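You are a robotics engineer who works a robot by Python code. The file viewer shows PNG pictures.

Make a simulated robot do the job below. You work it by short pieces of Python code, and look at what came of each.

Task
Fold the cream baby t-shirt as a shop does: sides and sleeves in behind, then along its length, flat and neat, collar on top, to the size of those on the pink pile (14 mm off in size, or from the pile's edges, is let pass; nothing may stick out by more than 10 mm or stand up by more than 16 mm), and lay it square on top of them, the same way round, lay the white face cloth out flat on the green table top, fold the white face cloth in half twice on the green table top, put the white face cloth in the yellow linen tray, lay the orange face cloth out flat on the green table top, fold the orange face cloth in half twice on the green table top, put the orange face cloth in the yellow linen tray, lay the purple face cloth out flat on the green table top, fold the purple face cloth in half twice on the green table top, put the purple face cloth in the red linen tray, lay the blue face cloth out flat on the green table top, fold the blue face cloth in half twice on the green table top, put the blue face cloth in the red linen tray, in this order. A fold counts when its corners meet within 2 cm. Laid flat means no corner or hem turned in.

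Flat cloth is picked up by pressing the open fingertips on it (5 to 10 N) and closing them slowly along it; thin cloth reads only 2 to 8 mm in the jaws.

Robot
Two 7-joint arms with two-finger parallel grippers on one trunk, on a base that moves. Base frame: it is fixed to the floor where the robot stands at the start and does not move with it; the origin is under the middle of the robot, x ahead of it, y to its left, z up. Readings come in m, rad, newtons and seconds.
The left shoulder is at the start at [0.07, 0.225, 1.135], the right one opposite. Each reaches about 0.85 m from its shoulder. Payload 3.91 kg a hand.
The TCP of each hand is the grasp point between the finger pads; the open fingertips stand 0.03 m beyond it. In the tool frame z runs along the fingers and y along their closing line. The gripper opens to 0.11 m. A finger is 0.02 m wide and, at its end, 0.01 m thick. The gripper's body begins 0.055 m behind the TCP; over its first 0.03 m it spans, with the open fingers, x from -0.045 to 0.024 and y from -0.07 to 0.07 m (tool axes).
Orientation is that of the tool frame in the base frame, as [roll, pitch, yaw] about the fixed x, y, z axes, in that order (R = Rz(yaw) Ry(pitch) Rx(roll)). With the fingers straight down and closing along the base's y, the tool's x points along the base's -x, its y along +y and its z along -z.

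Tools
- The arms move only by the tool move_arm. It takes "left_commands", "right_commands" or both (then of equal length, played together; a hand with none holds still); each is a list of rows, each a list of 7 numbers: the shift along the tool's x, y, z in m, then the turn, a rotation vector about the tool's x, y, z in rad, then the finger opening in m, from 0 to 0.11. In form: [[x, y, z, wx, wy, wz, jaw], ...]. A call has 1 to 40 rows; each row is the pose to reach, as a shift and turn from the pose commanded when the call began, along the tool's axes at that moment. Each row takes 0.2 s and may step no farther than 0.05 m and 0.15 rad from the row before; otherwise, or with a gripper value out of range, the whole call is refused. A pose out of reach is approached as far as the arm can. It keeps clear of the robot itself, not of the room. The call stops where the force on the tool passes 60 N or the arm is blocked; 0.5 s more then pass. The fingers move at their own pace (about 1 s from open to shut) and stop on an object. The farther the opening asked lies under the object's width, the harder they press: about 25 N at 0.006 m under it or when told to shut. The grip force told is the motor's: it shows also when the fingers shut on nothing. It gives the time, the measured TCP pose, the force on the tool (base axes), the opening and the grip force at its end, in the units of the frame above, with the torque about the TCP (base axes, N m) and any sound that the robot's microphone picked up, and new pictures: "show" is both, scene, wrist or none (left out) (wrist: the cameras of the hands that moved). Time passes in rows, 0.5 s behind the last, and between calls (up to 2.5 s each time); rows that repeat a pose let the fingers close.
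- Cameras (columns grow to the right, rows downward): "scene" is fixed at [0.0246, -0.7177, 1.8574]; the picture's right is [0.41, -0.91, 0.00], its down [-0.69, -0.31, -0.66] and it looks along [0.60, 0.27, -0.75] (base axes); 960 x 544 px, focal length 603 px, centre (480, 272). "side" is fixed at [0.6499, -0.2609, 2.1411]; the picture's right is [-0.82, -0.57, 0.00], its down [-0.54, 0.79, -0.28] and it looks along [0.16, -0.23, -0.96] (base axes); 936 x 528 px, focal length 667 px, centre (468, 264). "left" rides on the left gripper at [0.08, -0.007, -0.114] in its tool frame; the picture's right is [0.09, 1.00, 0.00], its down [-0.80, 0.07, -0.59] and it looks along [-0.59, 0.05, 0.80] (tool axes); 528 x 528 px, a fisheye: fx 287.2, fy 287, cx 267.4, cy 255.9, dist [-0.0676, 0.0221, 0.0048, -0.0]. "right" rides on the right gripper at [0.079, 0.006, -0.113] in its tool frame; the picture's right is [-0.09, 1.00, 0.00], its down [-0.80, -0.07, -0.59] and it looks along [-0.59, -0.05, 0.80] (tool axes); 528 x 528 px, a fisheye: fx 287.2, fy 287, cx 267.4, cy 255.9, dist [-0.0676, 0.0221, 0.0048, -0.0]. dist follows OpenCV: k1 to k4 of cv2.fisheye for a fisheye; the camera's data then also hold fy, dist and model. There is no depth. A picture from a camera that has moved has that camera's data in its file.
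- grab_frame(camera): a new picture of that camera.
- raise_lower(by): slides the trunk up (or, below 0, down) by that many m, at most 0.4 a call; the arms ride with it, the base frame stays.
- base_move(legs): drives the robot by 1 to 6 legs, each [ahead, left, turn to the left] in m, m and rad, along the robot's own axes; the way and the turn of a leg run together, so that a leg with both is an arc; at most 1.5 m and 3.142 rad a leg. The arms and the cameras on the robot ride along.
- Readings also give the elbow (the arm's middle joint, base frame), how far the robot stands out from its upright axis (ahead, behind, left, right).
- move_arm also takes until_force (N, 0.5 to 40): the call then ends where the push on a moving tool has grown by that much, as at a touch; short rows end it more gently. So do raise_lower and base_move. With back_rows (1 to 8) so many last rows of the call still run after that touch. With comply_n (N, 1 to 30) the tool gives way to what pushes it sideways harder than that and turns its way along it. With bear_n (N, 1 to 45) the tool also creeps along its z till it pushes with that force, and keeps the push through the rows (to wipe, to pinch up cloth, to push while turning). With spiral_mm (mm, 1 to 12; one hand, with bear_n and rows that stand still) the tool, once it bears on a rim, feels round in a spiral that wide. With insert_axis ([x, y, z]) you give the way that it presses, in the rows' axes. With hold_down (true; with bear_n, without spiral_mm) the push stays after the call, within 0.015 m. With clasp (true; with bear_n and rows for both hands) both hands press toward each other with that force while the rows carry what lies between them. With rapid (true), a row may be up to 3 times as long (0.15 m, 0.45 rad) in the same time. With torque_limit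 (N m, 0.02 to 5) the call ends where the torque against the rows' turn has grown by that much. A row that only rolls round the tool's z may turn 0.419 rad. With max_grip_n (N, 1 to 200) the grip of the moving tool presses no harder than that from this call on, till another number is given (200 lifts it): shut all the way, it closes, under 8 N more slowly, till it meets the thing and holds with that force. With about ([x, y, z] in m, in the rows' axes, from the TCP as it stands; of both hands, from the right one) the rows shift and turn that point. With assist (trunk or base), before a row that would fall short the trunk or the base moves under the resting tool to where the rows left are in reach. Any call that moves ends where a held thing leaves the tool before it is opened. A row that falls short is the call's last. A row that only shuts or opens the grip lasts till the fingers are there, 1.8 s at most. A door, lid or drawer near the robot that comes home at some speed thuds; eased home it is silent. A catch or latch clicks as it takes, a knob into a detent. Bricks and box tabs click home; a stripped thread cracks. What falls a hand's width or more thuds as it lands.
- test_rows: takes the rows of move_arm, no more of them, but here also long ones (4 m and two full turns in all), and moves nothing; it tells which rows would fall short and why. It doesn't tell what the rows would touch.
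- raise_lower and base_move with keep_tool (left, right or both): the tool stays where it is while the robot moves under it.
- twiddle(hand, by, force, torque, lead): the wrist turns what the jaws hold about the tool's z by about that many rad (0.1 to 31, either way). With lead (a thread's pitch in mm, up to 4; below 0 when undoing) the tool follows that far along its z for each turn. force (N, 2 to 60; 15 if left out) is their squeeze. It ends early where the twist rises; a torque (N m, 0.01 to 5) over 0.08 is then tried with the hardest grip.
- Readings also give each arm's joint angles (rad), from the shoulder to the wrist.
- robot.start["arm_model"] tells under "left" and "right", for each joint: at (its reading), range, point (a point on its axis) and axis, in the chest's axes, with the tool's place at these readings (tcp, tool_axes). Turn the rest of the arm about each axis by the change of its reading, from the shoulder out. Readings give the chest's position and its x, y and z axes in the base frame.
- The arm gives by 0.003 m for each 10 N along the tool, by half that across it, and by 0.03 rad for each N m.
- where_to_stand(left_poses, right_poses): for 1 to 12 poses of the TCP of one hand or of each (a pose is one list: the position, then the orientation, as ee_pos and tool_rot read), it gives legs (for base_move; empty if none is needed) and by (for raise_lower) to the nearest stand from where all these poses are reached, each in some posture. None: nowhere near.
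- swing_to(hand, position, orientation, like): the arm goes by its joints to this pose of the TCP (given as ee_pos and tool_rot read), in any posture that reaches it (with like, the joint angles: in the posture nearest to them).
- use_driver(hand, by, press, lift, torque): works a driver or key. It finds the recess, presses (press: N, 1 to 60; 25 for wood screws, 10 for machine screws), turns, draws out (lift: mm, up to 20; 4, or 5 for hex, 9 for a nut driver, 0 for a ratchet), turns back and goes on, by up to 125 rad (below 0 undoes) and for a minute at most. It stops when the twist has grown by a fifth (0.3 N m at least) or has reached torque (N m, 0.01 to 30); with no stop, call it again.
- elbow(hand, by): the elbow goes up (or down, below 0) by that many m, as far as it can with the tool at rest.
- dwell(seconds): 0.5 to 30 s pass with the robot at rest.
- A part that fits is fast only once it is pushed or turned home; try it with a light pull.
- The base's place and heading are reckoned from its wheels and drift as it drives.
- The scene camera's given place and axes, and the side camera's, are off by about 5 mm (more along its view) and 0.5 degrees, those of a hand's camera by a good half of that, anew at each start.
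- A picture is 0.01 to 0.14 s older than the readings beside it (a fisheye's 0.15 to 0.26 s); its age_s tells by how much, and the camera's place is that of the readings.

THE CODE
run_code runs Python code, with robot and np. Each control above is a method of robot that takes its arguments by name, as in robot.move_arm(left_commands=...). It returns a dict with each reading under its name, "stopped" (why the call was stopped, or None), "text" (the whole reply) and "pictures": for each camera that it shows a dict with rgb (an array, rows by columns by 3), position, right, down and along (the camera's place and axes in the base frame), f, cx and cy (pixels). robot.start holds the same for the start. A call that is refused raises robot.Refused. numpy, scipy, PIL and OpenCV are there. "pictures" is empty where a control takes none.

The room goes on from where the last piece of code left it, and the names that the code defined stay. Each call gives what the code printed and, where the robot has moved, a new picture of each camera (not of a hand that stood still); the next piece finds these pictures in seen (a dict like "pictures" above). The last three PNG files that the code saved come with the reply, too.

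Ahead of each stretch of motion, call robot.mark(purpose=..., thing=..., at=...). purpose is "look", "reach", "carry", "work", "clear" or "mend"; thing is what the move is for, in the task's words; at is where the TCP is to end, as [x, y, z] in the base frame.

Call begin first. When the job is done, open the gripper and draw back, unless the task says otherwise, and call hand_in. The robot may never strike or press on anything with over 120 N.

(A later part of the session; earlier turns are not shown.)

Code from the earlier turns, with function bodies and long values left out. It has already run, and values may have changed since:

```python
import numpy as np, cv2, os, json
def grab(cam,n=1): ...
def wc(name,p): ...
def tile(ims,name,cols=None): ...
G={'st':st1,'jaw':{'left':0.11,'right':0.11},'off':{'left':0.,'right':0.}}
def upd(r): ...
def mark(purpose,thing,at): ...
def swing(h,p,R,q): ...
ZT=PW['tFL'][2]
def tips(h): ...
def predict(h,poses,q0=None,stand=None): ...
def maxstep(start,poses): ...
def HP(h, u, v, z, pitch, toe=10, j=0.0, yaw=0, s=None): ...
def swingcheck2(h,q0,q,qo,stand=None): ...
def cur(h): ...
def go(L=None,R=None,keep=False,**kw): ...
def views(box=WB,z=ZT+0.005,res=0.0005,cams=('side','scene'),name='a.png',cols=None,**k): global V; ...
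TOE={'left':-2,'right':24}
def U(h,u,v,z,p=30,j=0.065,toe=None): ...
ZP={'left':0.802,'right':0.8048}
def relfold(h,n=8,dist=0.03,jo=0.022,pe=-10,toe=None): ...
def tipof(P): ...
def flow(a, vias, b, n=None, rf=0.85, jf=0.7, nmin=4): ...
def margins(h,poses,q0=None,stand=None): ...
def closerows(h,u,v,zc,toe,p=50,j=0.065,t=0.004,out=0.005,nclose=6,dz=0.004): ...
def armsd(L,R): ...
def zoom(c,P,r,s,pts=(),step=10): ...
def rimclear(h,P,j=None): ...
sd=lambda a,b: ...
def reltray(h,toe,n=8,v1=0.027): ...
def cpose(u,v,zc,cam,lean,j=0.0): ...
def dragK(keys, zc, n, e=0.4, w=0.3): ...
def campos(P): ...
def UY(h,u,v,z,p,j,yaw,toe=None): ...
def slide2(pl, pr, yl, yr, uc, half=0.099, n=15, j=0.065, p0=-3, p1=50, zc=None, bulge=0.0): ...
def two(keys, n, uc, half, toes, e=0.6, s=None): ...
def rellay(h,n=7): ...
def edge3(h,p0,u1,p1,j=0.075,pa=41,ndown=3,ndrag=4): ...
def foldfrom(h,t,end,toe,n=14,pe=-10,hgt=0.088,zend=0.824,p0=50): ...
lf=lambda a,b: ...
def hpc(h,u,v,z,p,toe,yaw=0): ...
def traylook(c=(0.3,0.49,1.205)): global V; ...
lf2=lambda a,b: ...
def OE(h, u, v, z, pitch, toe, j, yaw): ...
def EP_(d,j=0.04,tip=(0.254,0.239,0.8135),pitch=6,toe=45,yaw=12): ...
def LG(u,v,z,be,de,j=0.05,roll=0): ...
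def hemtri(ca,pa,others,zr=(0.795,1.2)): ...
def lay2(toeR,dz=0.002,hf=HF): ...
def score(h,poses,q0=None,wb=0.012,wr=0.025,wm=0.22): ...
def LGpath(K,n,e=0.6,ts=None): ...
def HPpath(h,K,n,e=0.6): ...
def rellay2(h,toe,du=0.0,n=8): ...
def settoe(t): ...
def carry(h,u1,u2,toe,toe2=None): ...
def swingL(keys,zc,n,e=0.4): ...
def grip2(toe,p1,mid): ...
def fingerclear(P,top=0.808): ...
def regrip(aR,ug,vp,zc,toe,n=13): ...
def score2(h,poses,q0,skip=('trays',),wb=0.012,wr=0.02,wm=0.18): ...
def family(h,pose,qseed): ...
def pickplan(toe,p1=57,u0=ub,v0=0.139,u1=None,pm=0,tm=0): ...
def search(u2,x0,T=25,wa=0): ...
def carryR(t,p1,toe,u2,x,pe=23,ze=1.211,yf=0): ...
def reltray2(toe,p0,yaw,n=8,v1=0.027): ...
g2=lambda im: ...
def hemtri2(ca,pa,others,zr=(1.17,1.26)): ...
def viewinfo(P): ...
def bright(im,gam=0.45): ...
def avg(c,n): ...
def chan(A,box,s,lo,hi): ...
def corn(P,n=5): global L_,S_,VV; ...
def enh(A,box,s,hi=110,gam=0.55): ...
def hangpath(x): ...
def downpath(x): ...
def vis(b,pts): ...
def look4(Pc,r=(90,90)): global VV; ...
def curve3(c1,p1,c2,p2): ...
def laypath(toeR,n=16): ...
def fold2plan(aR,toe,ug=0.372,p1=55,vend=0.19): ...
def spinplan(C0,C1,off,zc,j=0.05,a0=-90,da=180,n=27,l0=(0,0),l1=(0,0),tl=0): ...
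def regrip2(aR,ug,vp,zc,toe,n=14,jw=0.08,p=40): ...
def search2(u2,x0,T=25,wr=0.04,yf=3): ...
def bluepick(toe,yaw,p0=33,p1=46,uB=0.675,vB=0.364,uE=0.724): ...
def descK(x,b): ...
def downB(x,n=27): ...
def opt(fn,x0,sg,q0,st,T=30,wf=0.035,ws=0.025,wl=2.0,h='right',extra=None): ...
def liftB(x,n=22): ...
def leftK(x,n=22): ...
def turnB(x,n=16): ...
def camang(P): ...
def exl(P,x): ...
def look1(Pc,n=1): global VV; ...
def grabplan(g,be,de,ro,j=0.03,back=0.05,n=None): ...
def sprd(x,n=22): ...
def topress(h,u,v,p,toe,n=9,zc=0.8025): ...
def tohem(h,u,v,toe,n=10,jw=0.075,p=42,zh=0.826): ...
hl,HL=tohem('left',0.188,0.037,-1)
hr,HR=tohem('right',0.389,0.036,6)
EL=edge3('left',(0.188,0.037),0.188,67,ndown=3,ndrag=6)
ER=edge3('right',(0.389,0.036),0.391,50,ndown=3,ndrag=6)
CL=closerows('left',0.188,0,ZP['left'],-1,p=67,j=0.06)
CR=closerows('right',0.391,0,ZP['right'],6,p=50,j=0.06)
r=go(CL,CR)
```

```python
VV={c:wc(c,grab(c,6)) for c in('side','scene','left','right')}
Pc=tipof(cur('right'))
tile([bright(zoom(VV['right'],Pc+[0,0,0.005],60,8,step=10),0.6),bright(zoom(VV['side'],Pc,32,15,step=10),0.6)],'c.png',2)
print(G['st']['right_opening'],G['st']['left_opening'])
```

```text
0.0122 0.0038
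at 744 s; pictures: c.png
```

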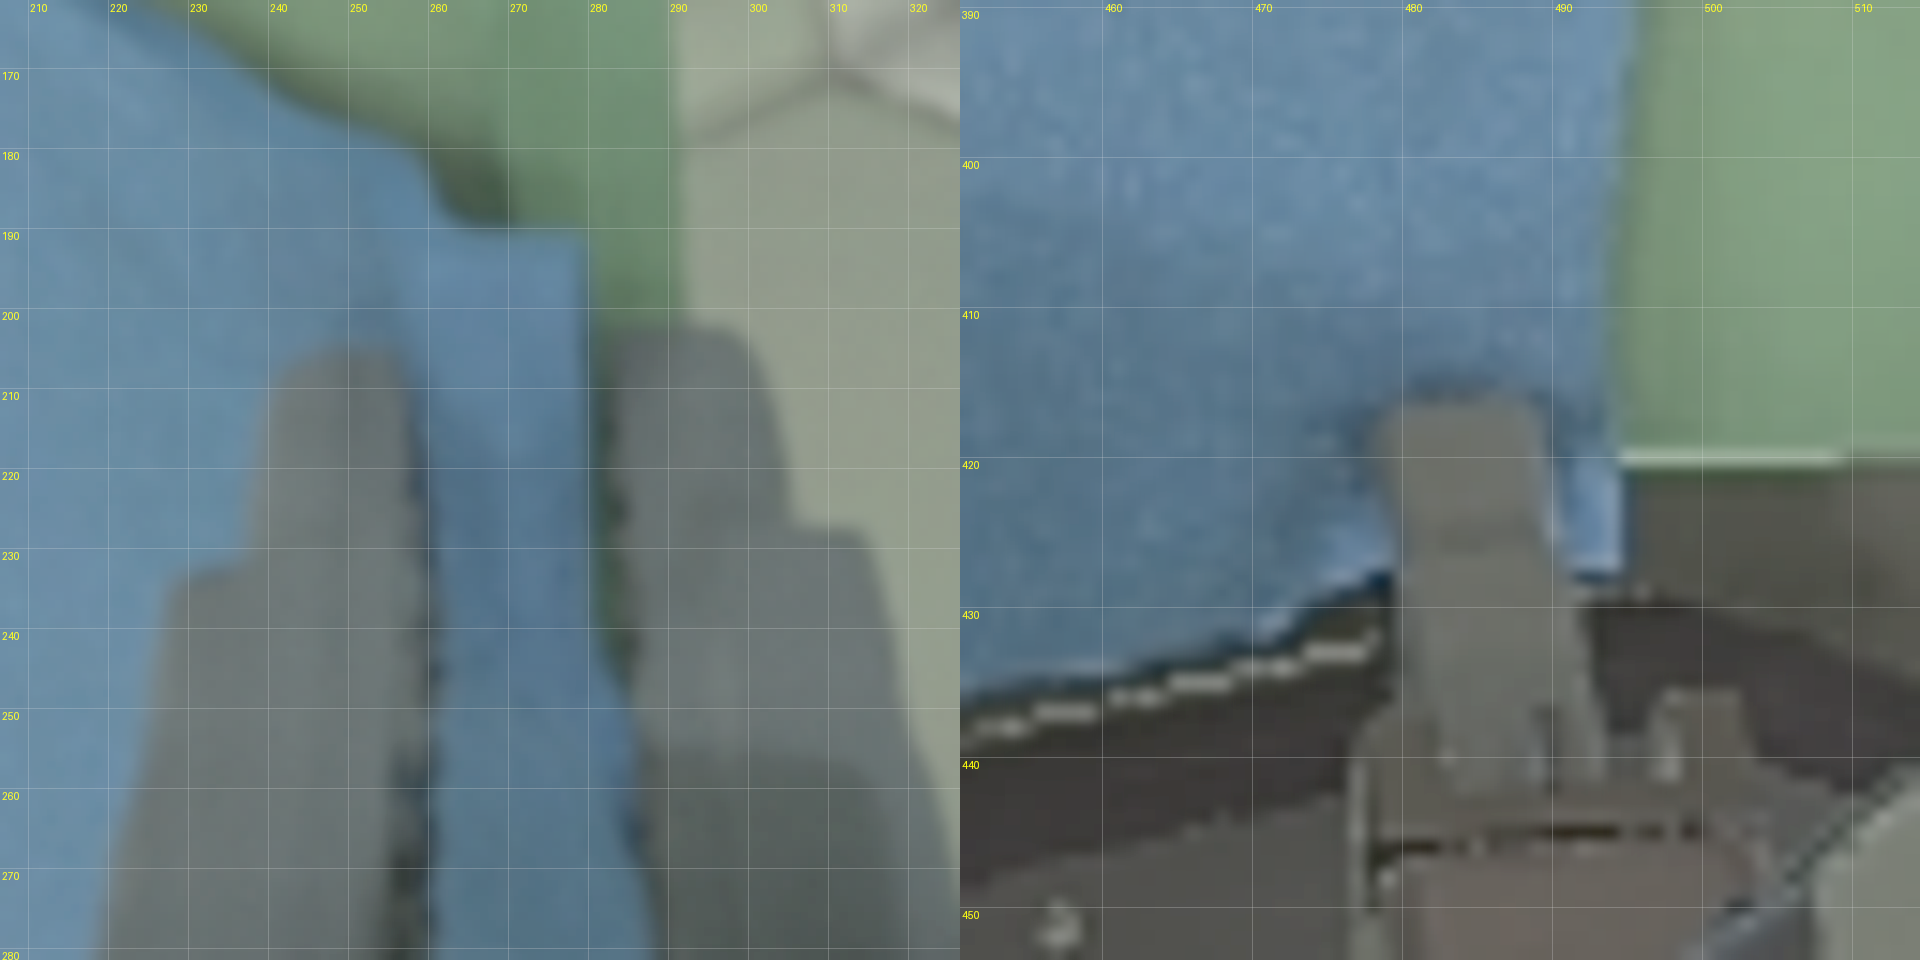

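```python
def reclose(toe_,p1,u=0.391):
    zc=0.8007+0.01*np.sin(np.radians(abs(toe_)))
    O=[U('right',u,-0.003+0.003*s,zc+0.003*(1-s),50+(p1-50)*s,0.0122+(0.04-0.0122)*min(1,1.5*s),6+(toe_-6)*s) for s in (0.2,0.5,0.8,1)]
    O=[(p,R,O[min(i+1,3)][2]) for i,(p,R,j) in enumerate(O)]
    C_=closerows('right',u,0,zc,toe_,p=p1,j=0.04,nclose=5,out=0.003)
    return O,C_
for toe_ in (6,3,0,-3):
  for p_ in (60,66):
    O,C_=reclose(toe_,p_);Ff=foldfrom('right',tipof(C_[-1]),(0.386,0.19),toe_,16,p0=p_)
    print(toe_,p_,margins('right',O+C_),'|',margins('right',O+C_+Ff))
```

```text
6 60 mar 0.17@3 j2 body 0.016@3 err 0.000  q [ 0.65 -0.04 -2.34  1.38 -0.86 -1.84  1.76] | mar 0.17@3 j2 body 0.016@3 err 0.000  q [ 1.02  0.28 -1.6   1.05 -1.16 -0.15  0.92]
6 66 mar 0.10@9 j5 body 0.005@3 err 0.000  q [ 0.6  -0.08 -2.39  1.28 -0.81 -1.91  1.75] | mar 0.10@9 j5 body 0.005@3 err 0.000  q [ 1.03  0.28 -1.62  1.05 -1.15 -0.14  0.93]
3 60 mar 0.15@10 j5 body 0.015@3 err 0.000  q [ 0.61 -0.03 -2.28  1.35 -0.86 -1.85  1.72] | mar 0.11@28 j4 body 0.015@3 err 0.000  q [ 0.82  0.2  -1.14  0.92 -1.35 -0.55  0.72]
3 66 mar 0.09@10 j5 body 0.004@3 err 0.000  q [ 0.57 -0.08 -2.34  1.25 -0.8  -1.92  1.71] | mar 0.09@10 j5 body 0.004@3 err 0.000  q [ 0.86  0.22 -1.24  0.94 -1.33 -0.46  0.76]
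0 60 mar 0.13@10 j5 body 0.014@3 err 0.000  q [ 0.58 -0.02 -2.22  1.32 -0.85 -1.87  1.68] | mar 0.07@25 j4 body 0.014@3 err 0.000  q [ 0.51 -0.03 -0.33  0.87 -1.37 -1.34  0.28]
0 66 mar 0.08@11 j5 body 0.003@3 err 0.000  q [ 0.55 -0.08 -2.28  1.23 -0.79 -1.93  1.67] | mar 0.05@26 j4 body 0.003@3 err 0.000  q [ 0.54 -0.   -0.41  0.85 -1.4  -1.27  0.35]
-3 60 mar 0.11@11 j5 body 0.013@3 err 0.000  q [ 0.54 -0.02 -2.16  1.3  -0.84 -1.89  1.63] | mar 0.11@11 j5 body 0.013@3 err 0.000  q [ 0.47 -0.08 -0.25  0.88 -1.26 -1.49  0.15]
-3 66 mar 0.06@9 j5 body 0.001@3 err 0.000  q [ 0.52 -0.08 -2.24  1.2  -0.77 -1.95  1.63] | mar 0.06@9 j5 body 0.001@3 err 0.000  q [ 0.5  -0.07 -0.29  0.86 -1.31 -1.45  0.21]
at 744 s; pictures: none, as the robot has not moved
```

```python
O,C_=reclose(6,63)
print(margins('right',O+C_),fingerclear(O,0.79))
mark('mend','blue face cloth',tuple(C_[-1][0]))
r=go(None,O+C_)
views(box=(0.10,-0.1,0.48,0.28),res=0.0005,cams=('side',))
```

```text
mar 0.13@9 j5 body 0.010@3 err 0.000  q [ 0.62 -0.06 -2.36  1.33 -0.83 -1.87  1.76] [0.018 0.016 0.012 0.011]
  > right joints allow a turn about the tool's z of: [1.571, -1.047]
  > stops so far: 1
L tcp [ 0.1886 -0.0342  0.8155] cam 181 lean [  1.1 -67.2] jaw 0.0038 gf 8.9 F [-1.8 -1.3 -3. ] q [-0.79  0.22 -0.22  1.59  0.12  0.39 -1.5 ] elb [ 0.18 -0.45  1.16]
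R tcp [ 0.3947 -0.0309  0.8177] cam 5 lean [  5.9 -62.5] jaw 0.0030 gf 22.5 F [ 0.6  0.5 -1.4] q [ 0.62 -0.06 -2.36  1.33 -0.83 -1.89  1.75] elb [0.57 0.   1.13]
at 747 s; pictures: scene, right, side, a.png
```

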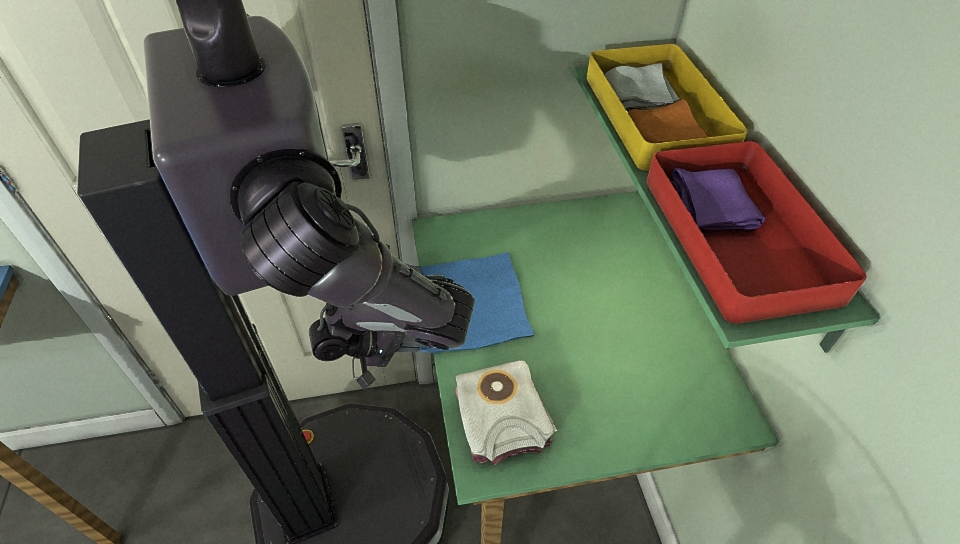

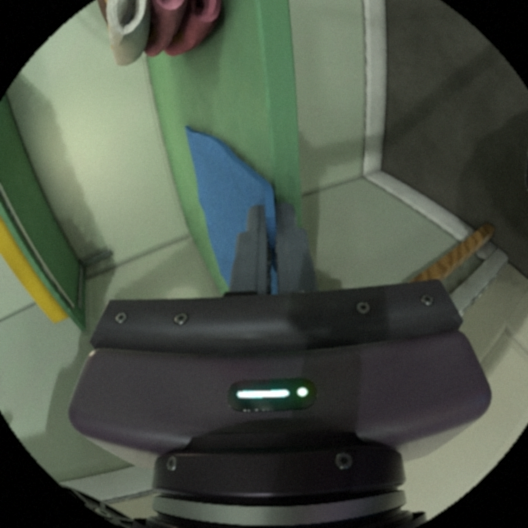

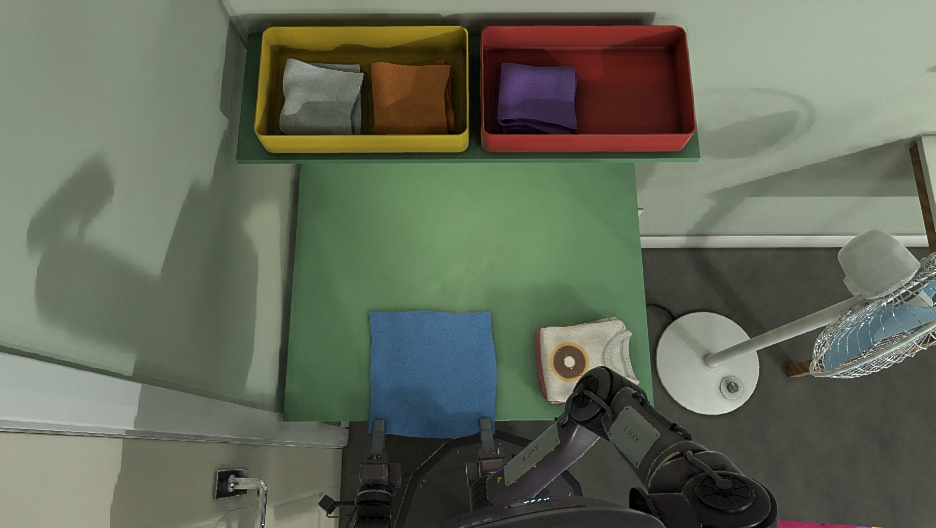

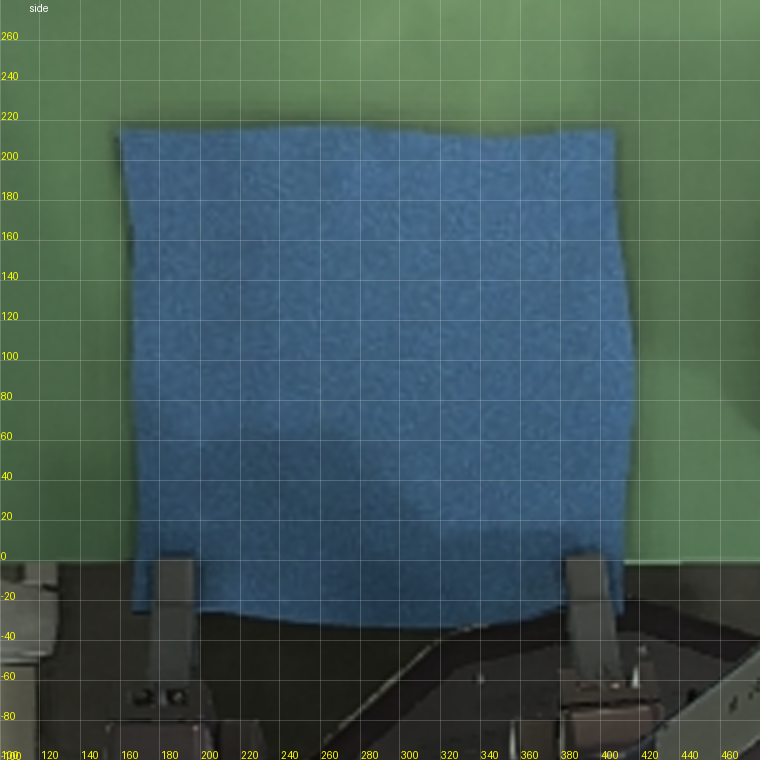

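```python
tl=tips('left')[1:3].mean(0);tr=tips('right')[1:3].mean(0);print(tl,tr)
FL=foldfrom('left',tl,(0.182,0.184),-1,16,p0=67);FR=foldfrom('right',tr,(0.386,0.1835),6,16,p0=63)
print(margins('left',FL));print(margins('right',FR));print(maxstep(cur('left'),FL),maxstep(cur('right'),FR),armsd(FL,FR).min())
mark('work','blue face cloth',tuple(FR[-1][0]))
r=go(FL,FR)
views(box=(0.12,0.07,0.45,0.27),z=ZT+0.005,res=0.0005,cams=('side','scene','left','right'),cols=2)
```

```text
[ 0.1881 -0.0065  0.8039] [ 0.3916 -0.0043  0.8042]
mar 0.29@2 j0 body 0.027@15 err 0.000 handle 0.049 q [ 0.31 -0.05 -0.2   1.14 -0.06 -1.63 -1.53]
mar 0.15@0 j5 body 0.025@0 err 0.000  q [ 1.02  0.29 -1.6   1.08 -1.16 -0.16  0.94]
0.7328380161236443 0.6947685087925447 0.122
  > left joints allow a turn about the tool's z of: [2.967, -2.443]
  > right joints allow a turn about the tool's z of: [3.316, -4.538]
  > stops so far: 1
L tcp [0.1845 0.1898 0.854 ] cam 180 lean [ 1.5 10. ] jaw 0.0036 gf 8.8 F [-2.1 -1.  -3.4] q [ 0.29 -0.04 -0.21  1.18 -0.07 -1.64 -1.51] elb [ 0.19 -0.14  1.1 ]
R tcp [0.3894 0.1886 0.853 ] cam 359 lean [6.2 9.8] jaw 0.0030 gf 22.5 F [ 1.  -1.4  0.9] q [ 0.98  0.31 -1.54  1.12 -1.18 -0.22  0.93] elb [0.66 0.11 1.22]
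at 751 s; pictures: scene, right, left, side, a.png
```

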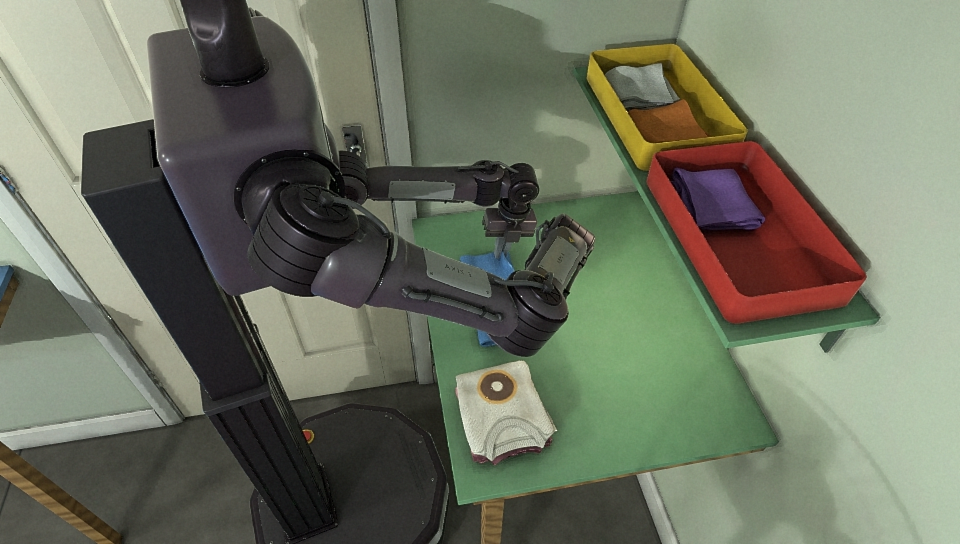

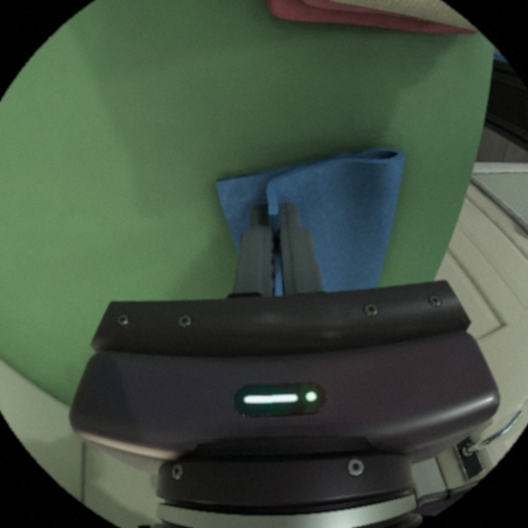

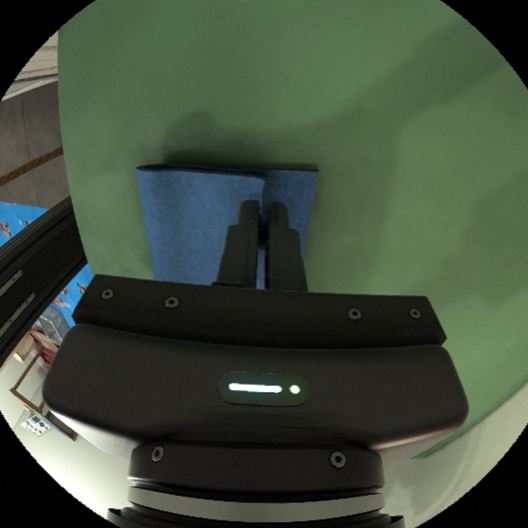

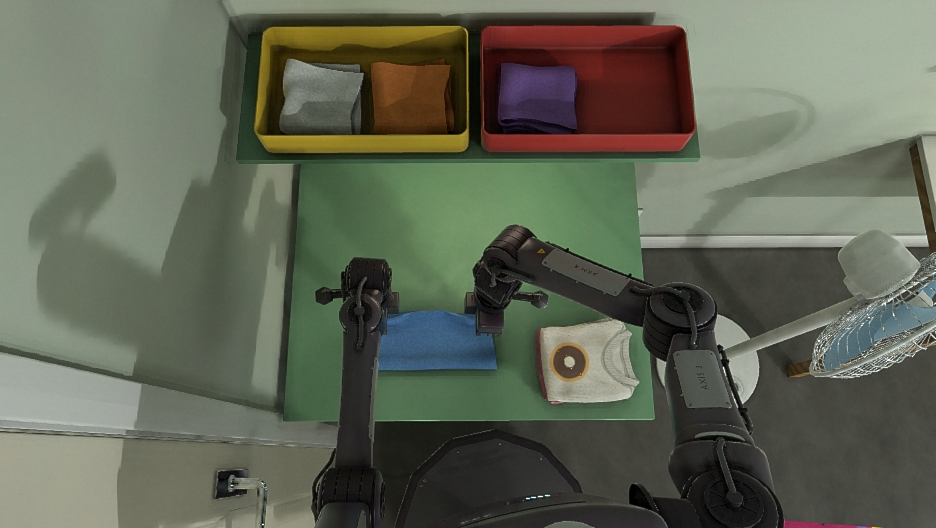

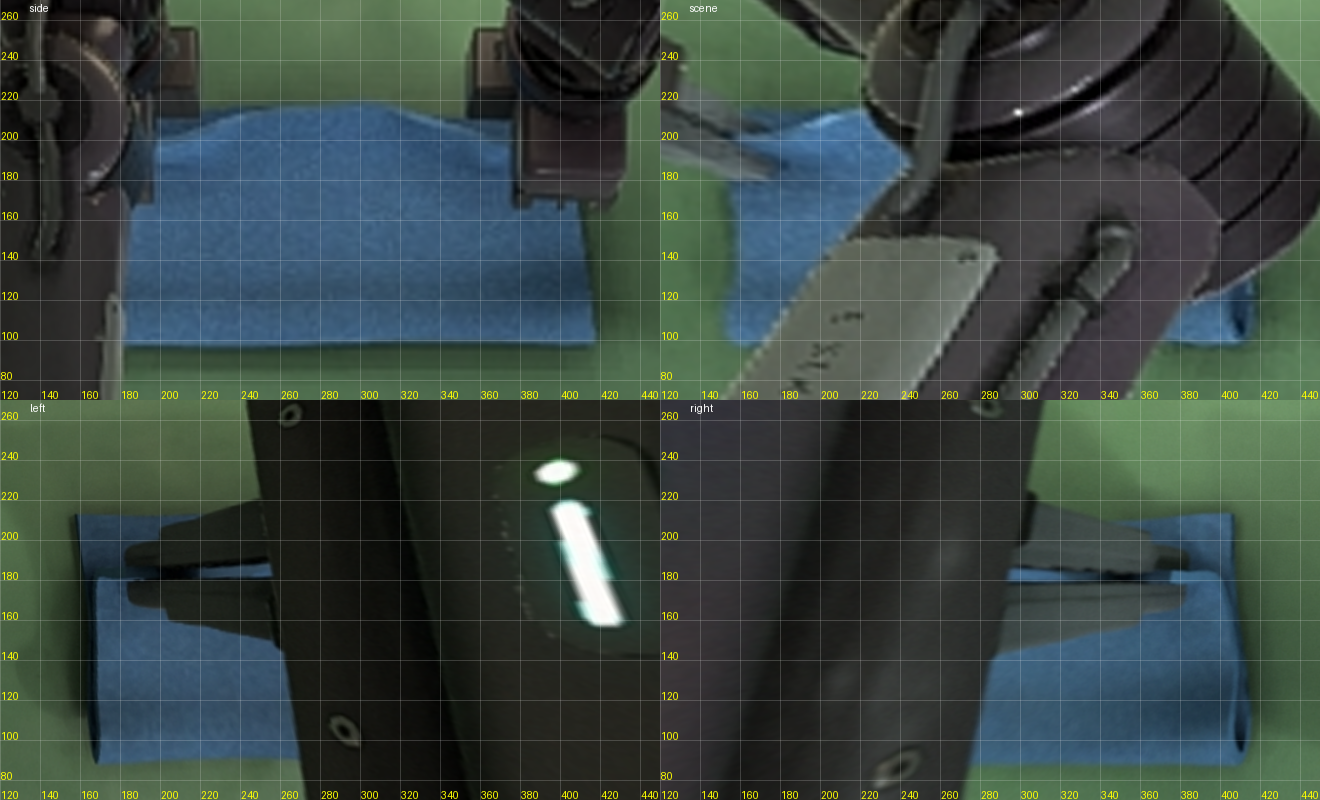

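```python
RL=relfold('left',dist=0.037);RR=relfold('right',dist=0.037,toe=6)
print(margins('left',RL));print(margins('right',RR))
mark('clear','blue face cloth',tuple(RR[-1][0]))
r=go(RL,RR)
views(box=(0.12,0.07,0.45,0.27),z=ZT+0.005,res=0.0005,cams=('side','scene','left','right'),cols=2)
```

```text
mar 0.33@7 j1 body 0.025@4 err 0.000  q [ 0.44 -0.07 -0.19  1.05 -0.07 -1.68 -1.52]
mar 0.22@7 j4 body 0.042@5 err 0.000 shelf 0.046 q [ 1.07  0.26 -1.53  0.98 -1.25 -0.14  0.88]
  > left joints allow a turn about the tool's z of: [2.793, -1.571]
  > right joints allow a turn about the tool's z of: [2.269, -4.538]
  > stops so far: 1
L tcp [0.1838 0.232  0.886 ] cam 180 lean [ 1.  10.3] jaw 0.0256 gf 0.1 F [-1.9 -0.1 -3.2] q [ 0.43 -0.07 -0.18  1.07 -0.08 -1.69 -1.51] elb [ 0.19 -0.1   1.12]
R tcp [0.3888 0.231  0.8855] cam 359 lean [ 5.8 10. ] jaw 0.0260 gf 0.1 F [ 0.4 -0.6  0. ] q [ 1.07  0.27 -1.5   1.   -1.26 -0.17  0.89] elb [0.64 0.12 1.24]
at 754 s; pictures: scene, right, left, side, a.png
```

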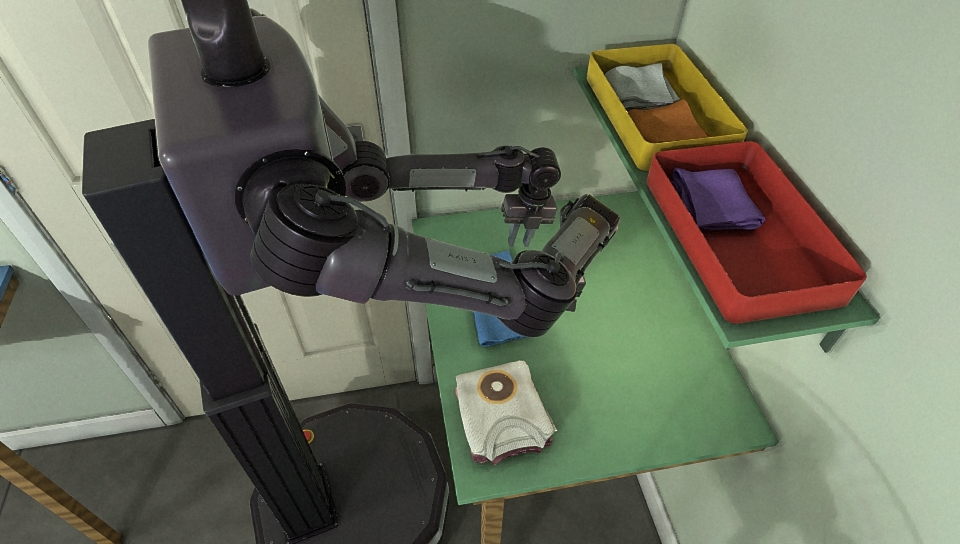

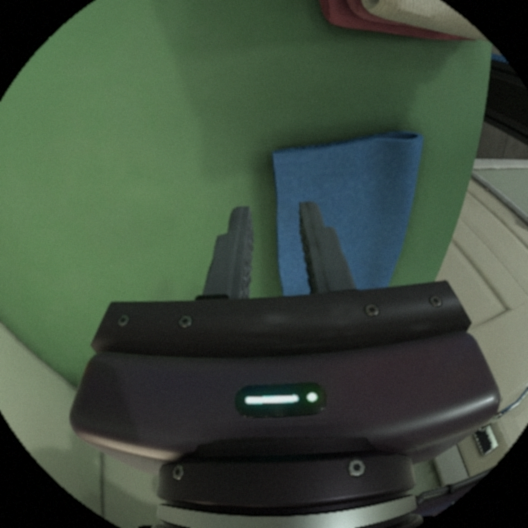

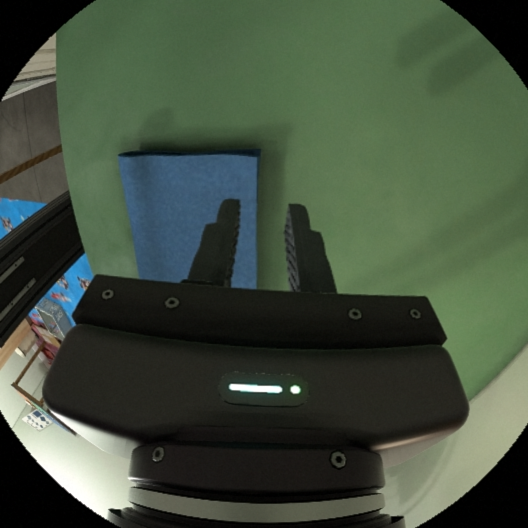

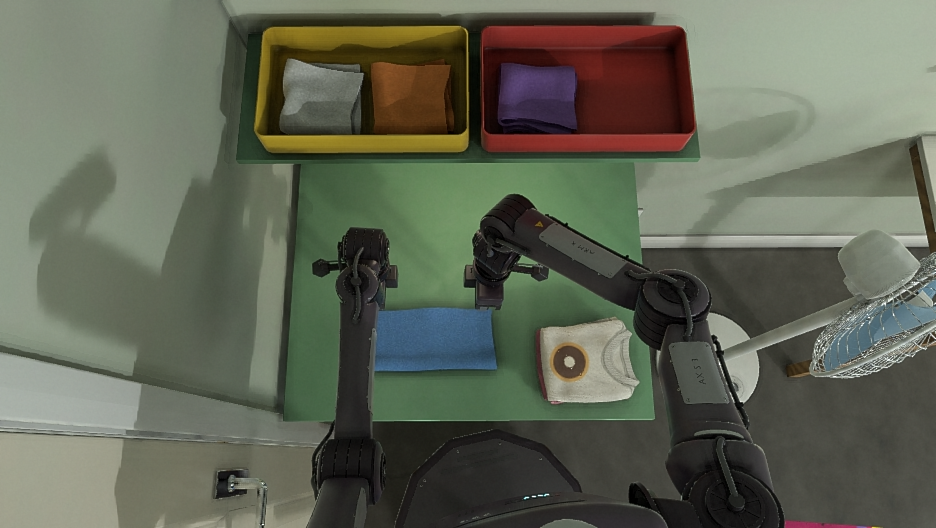

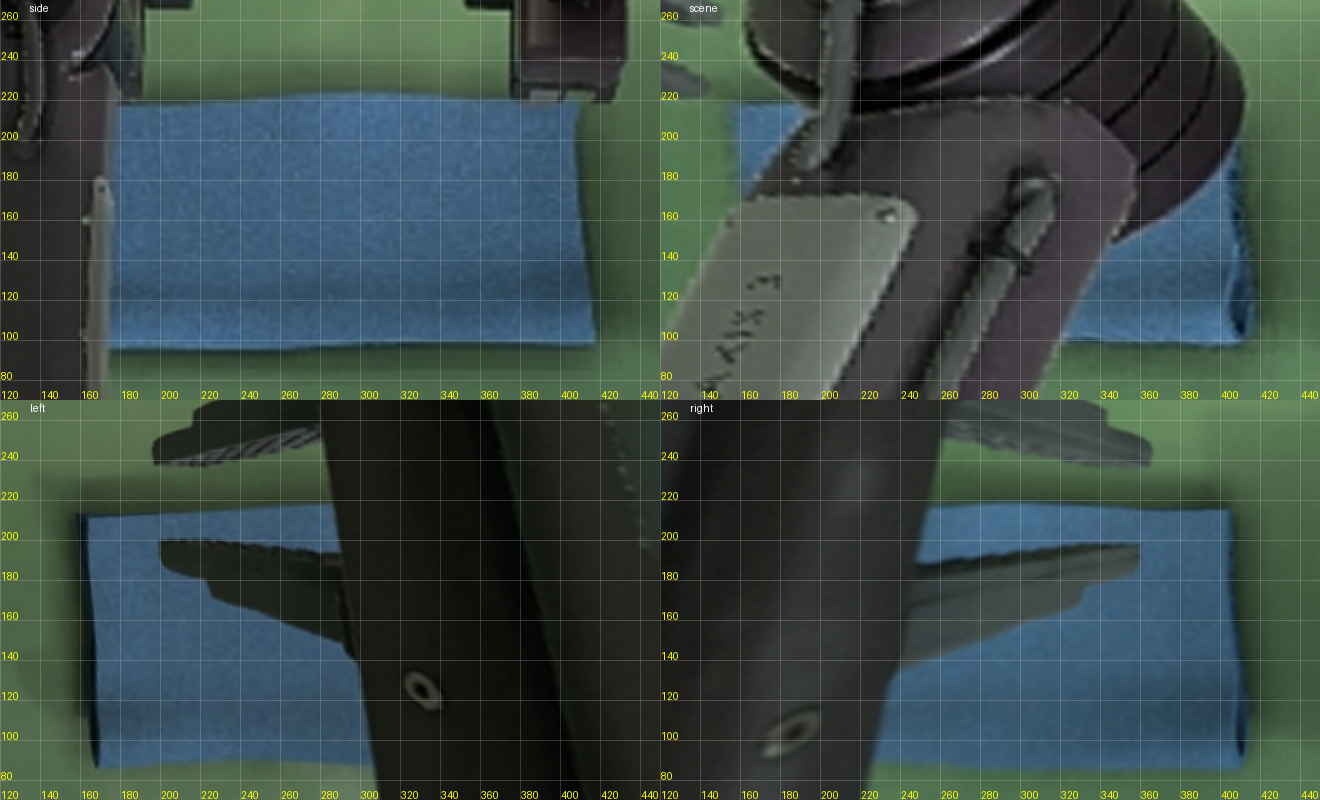

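```python
PL=flow(cur('left'),[(0.165,0.185,0.93)],HP('left',0.152,0.088,0.992,42,-1,0.04),n=10)
bm=cpose(0.32,0.2,0.862,-12,(14,2))
RM=flow(cur('right'),[],bm,n=10)
print(margins('left',PL),maxstep(cur('left'),PL),margins('right',RM),armsd(PL,RM).min(),sep='\n')
mark('reach','blue face cloth',tuple(cpose(0.188,0.158,0.805,-32,(28,-10))[0]))
r=go(PL,RM)
b2=cpose(0.187,0.158,0.835,-32,(28,-10))
qt=predict('right',[b2]*3,np.array([0.35,-0.06,-0.82,1.15,-0.45,-0.85,0.48]))[0][-1]
print(swingcheck2('right',G['st']['right_joint angles'],qt,G['st']['left_joint angles']))
views(box=(0.12,0.07,0.45,0.27),z=ZT+0.005,res=0.0005,cams=('side','left'),cols=2)
```

```text
mar 0.15@9 j3 body 0.006@9 err 0.000  q [-0.67 -0.12  0.11  2.36 -0.37 -0.95 -1.56]
0.9165663959160346
mar 0.22@0 j4 body 0.045@0 err 0.000 shelf 0.048 q [ 0.96  0.28 -1.42  1.22 -1.1  -0.36  1.15]
0.12
  > left joints allow a turn about the tool's z of: [2.618, 0.0]
  > right joints allow a turn about the tool's z of: [2.793, -4.887]
  > stops so far: 1
L tcp [0.151  0.0678 1.0129] cam 181 lean [  0.7 -42. ] jaw 0.0397 gf 0.0 F [-1.8 -0.6 -3.1] q [-0.66 -0.08  0.13  2.36 -0.43 -0.94 -1.48] elb [ 0.25 -0.4   1.13]
R tcp [0.3179 0.1974 0.8941] cam 348 lean [13.9  2.1] jaw 0.0000 gf 19.8 F [-0.3 -0.6 -0.3] q [ 0.99  0.28 -1.46  1.23 -1.09 -0.34  1.18] elb [0.64 0.11 1.22]
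room 0.104 other 0.024 body 0.016 tipz 0.836 dev 0.029 uv [0.15 0.12] [0.32 0.24]
at 758 s; pictures: scene, right, left, side, a.png
```

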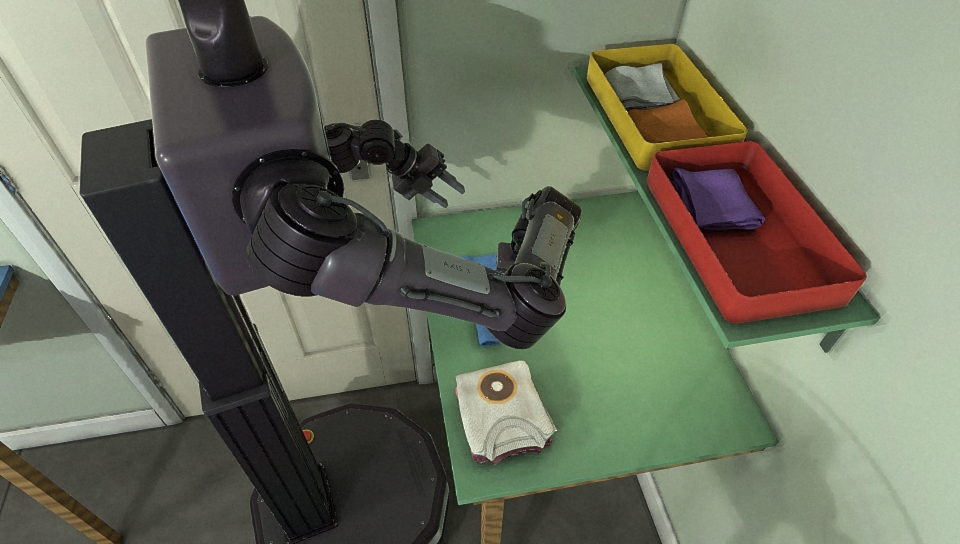

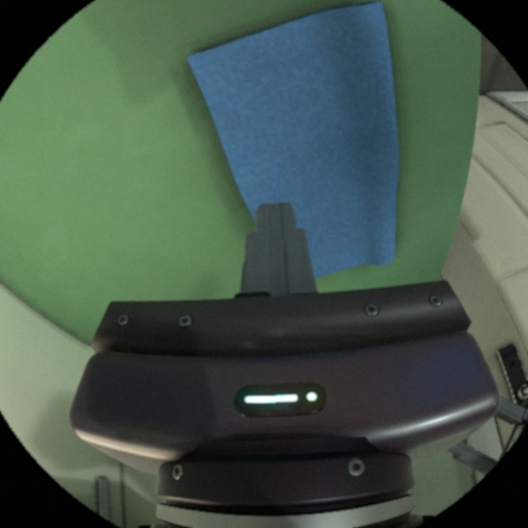

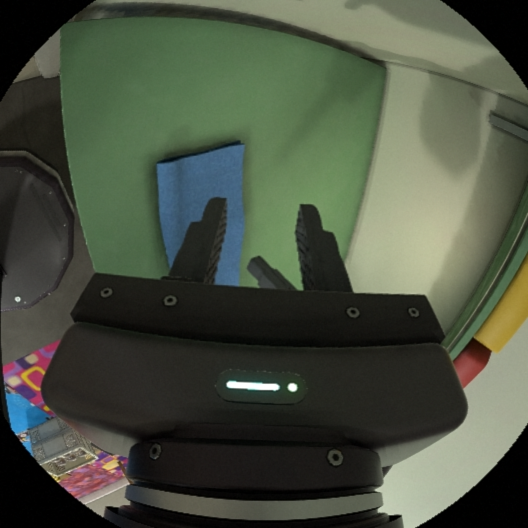

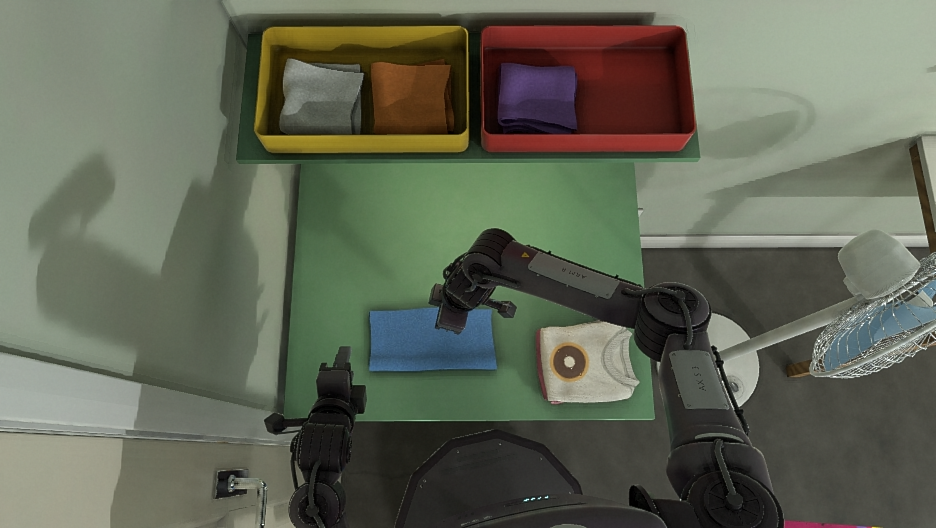

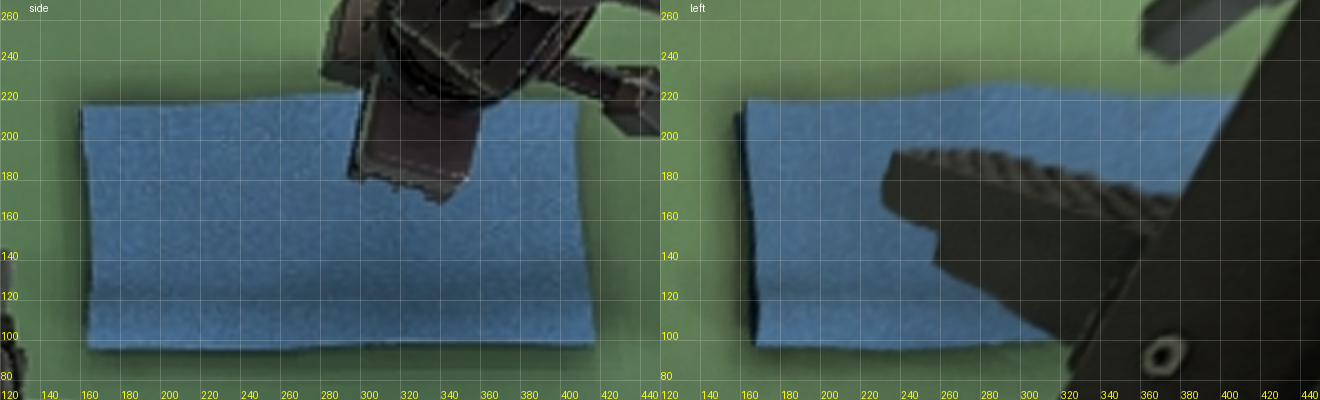

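```python
r=swing('right',b2[0],b2[1],qt)
G['cmd'].pop('right',None)
keysS=[(0.188,0.158,-32,28,-10),(0.193,0.114,-13,28,-10),(0.216,0.071,8,27,-11),(0.261,0.035,30,26,-12),(0.305,0.020,48,25,-13),(0.341,0.014,61,24,-14),(0.376,0.012,71,24,-14)]
DR=[cpose(0.188,0.158,z,-32,(28,-10)) for z in (0.824,0.814,0.808,0.8046)]
SW=swingL(keysS,0.8046,18)
print(margins('right',DR+SW))
mark('work','blue face cloth',tuple(SW[-1][0]))
r=go(None,DR+SW,keep=True)
views(box=(0.22,-0.05,0.52,0.30),z=ZT+0.005,res=0.0005,cams=('side','left','right'),cols=3)
```

```text
> stops so far: 1
L tcp [0.1506 0.0677 1.0127] cam 180 lean [  0.6 -42. ] jaw 0.0397 gf 0.0 F [-1.8 -0.2 -3. ] q [-0.66 -0.08  0.13  2.36 -0.43 -0.94 -1.48] elb [ 0.25 -0.4   1.13]
R tcp [0.1911 0.1525 0.8672] cam 326 lean [27.6 -9.7] jaw 0.0000 gf 19.7 F [-0.9 -2.7  1.3] q [ 0.32 -0.04 -0.82  1.2  -0.45 -0.87  0.48] elb [ 0.59 -0.05  1.1 ]
mar 0.35@3 j1 body 0.014@3 err 0.000 pile 0.038 q [ 0.69  0.65 -1.91  1.85 -0.06 -0.79 -0.63]
  > right joints allow a turn about the tool's z of: [5.061, -2.967]
  > stops so far: 1
L tcp [0.1517 0.0677 1.013 ] cam 180 lean [  0.6 -42. ] jaw 0.0397 gf 0.1 F [-2.1 -0.1 -3.1] q [-0.66 -0.08  0.13  2.36 -0.43 -0.94 -1.48] elb [ 0.25 -0.4   1.13]
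R tcp [0.3835 0.0117 0.8362] cam 70 lean [ 24.2 -13.6] jaw 0.0000 gf 19.3 F [-1.6  1.1  4.6] q [ 0.69  0.65 -1.91  1.86 -0.04 -0.8  -0.64] elb [0.77 0.04 1.18]
at 764 s; pictures: scene, right, side, a.png
```

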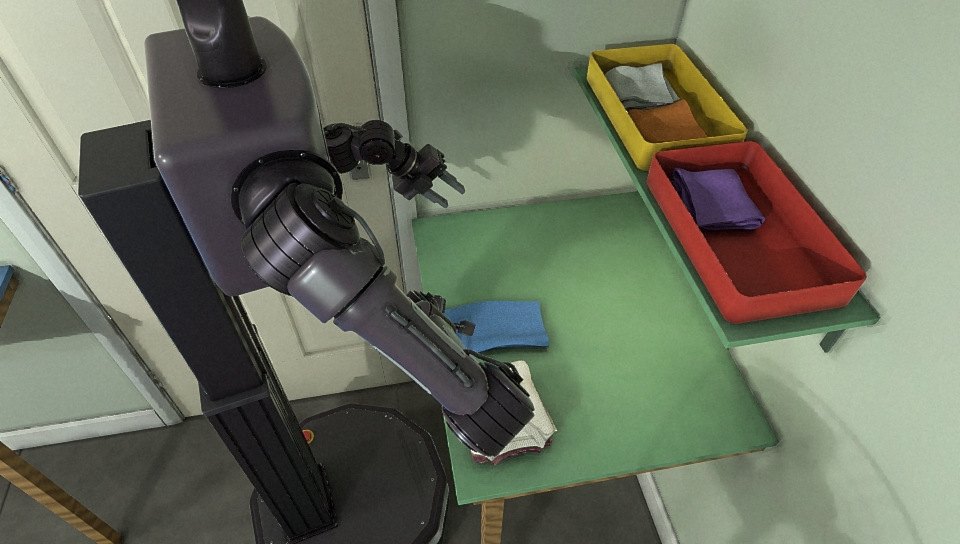

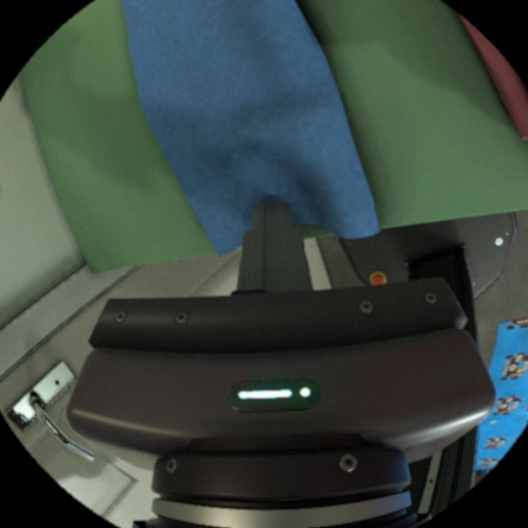

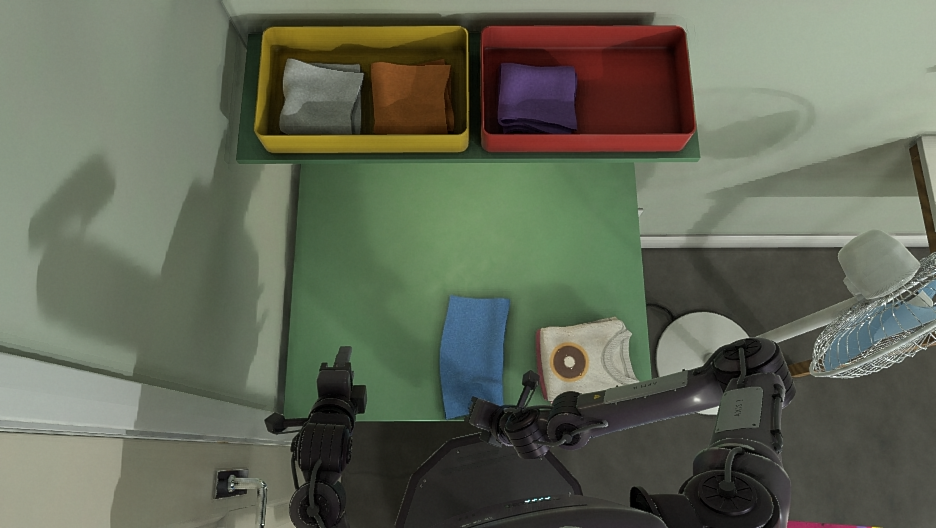

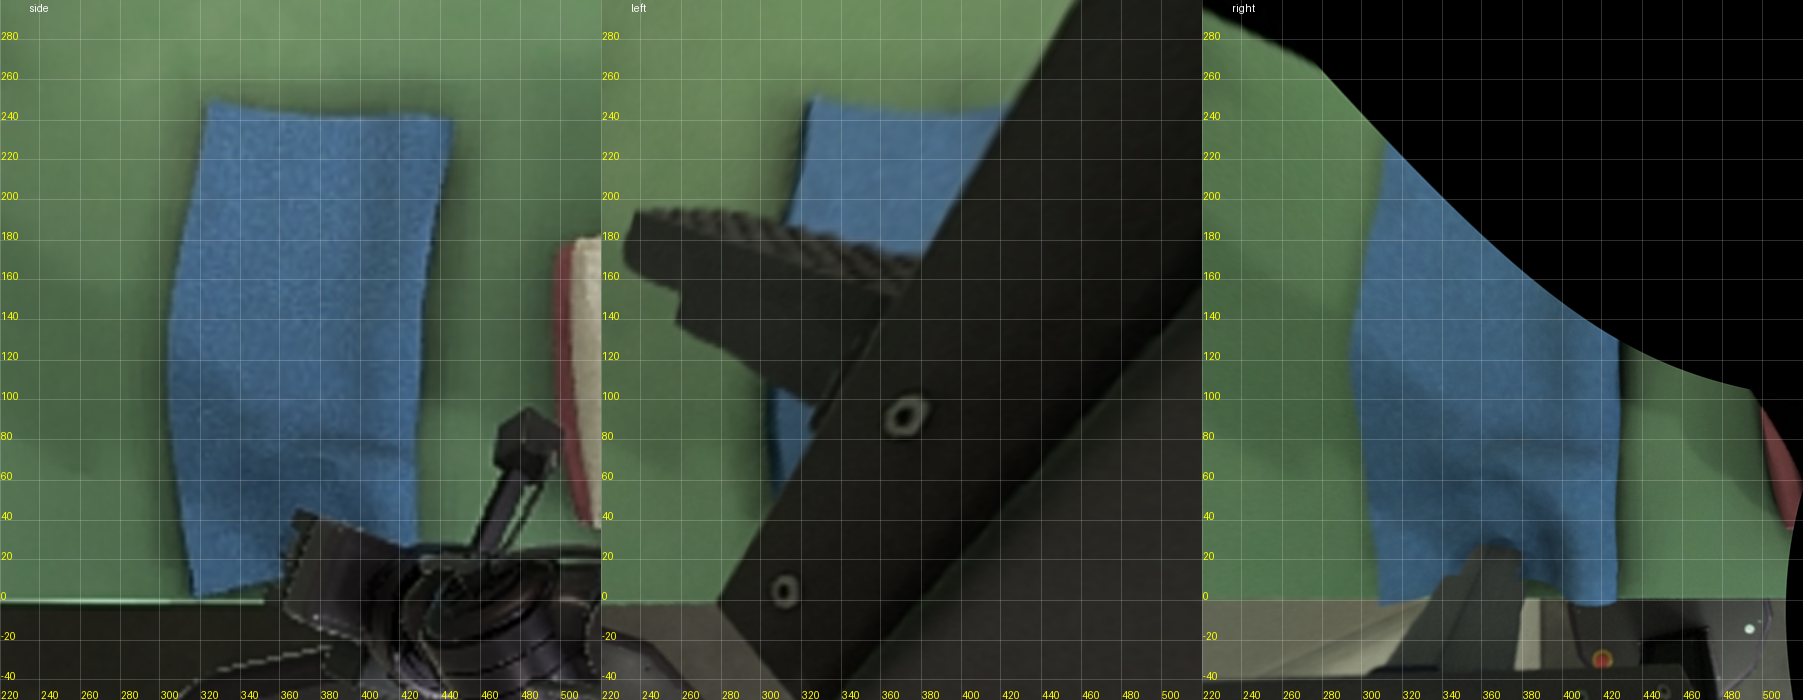

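```python
toe=28;settoe(toe)
aR=cur('right')
A,A2,Dg,Cc,Ff=fold2plan(aR,toe,ug=0.370,p1=57)
print(margins('right',A+Dg+Cc+Ff),maxstep(aR,A))
mark('reach','blue face cloth',tuple(A[-1][0]))
r=go(None,A2[:11])
views(box=(0.27,-0.05,0.47,0.28),z=ZT+0.005,res=0.0004,cams=('side','scene','right'),cols=3)
```

```text
mar 0.15@25 j4 body 0.029@35 err 0.000 pile 0.027 q [ 0.81  0.48 -1.31  1.18 -0.99 -0.03  0.7 ] 0.7920265551317694
  > right joints allow a turn about the tool's z of: [4.538, -2.793]
  > stops so far: 1
L tcp [0.1513 0.0679 1.0129] cam 180 lean [  0.6 -42. ] jaw 0.0397 gf 0.0 F [-2.  -0.4 -2.9] q [-0.66 -0.08  0.13  2.36 -0.43 -0.95 -1.48] elb [ 0.25 -0.4   1.13]
R tcp [ 0.3866 -0.024   0.8318] cam 22 lean [ 28.7 -34.9] jaw 0.0745 gf 0.0 F [ 0.1 -0.6  1.3] q [ 0.3   0.53 -1.99  1.68  1.03 -0.63 -0.49] elb [ 0.75 -0.05  1.12]
at 767 s; pictures: scene, right, side, a.png
```

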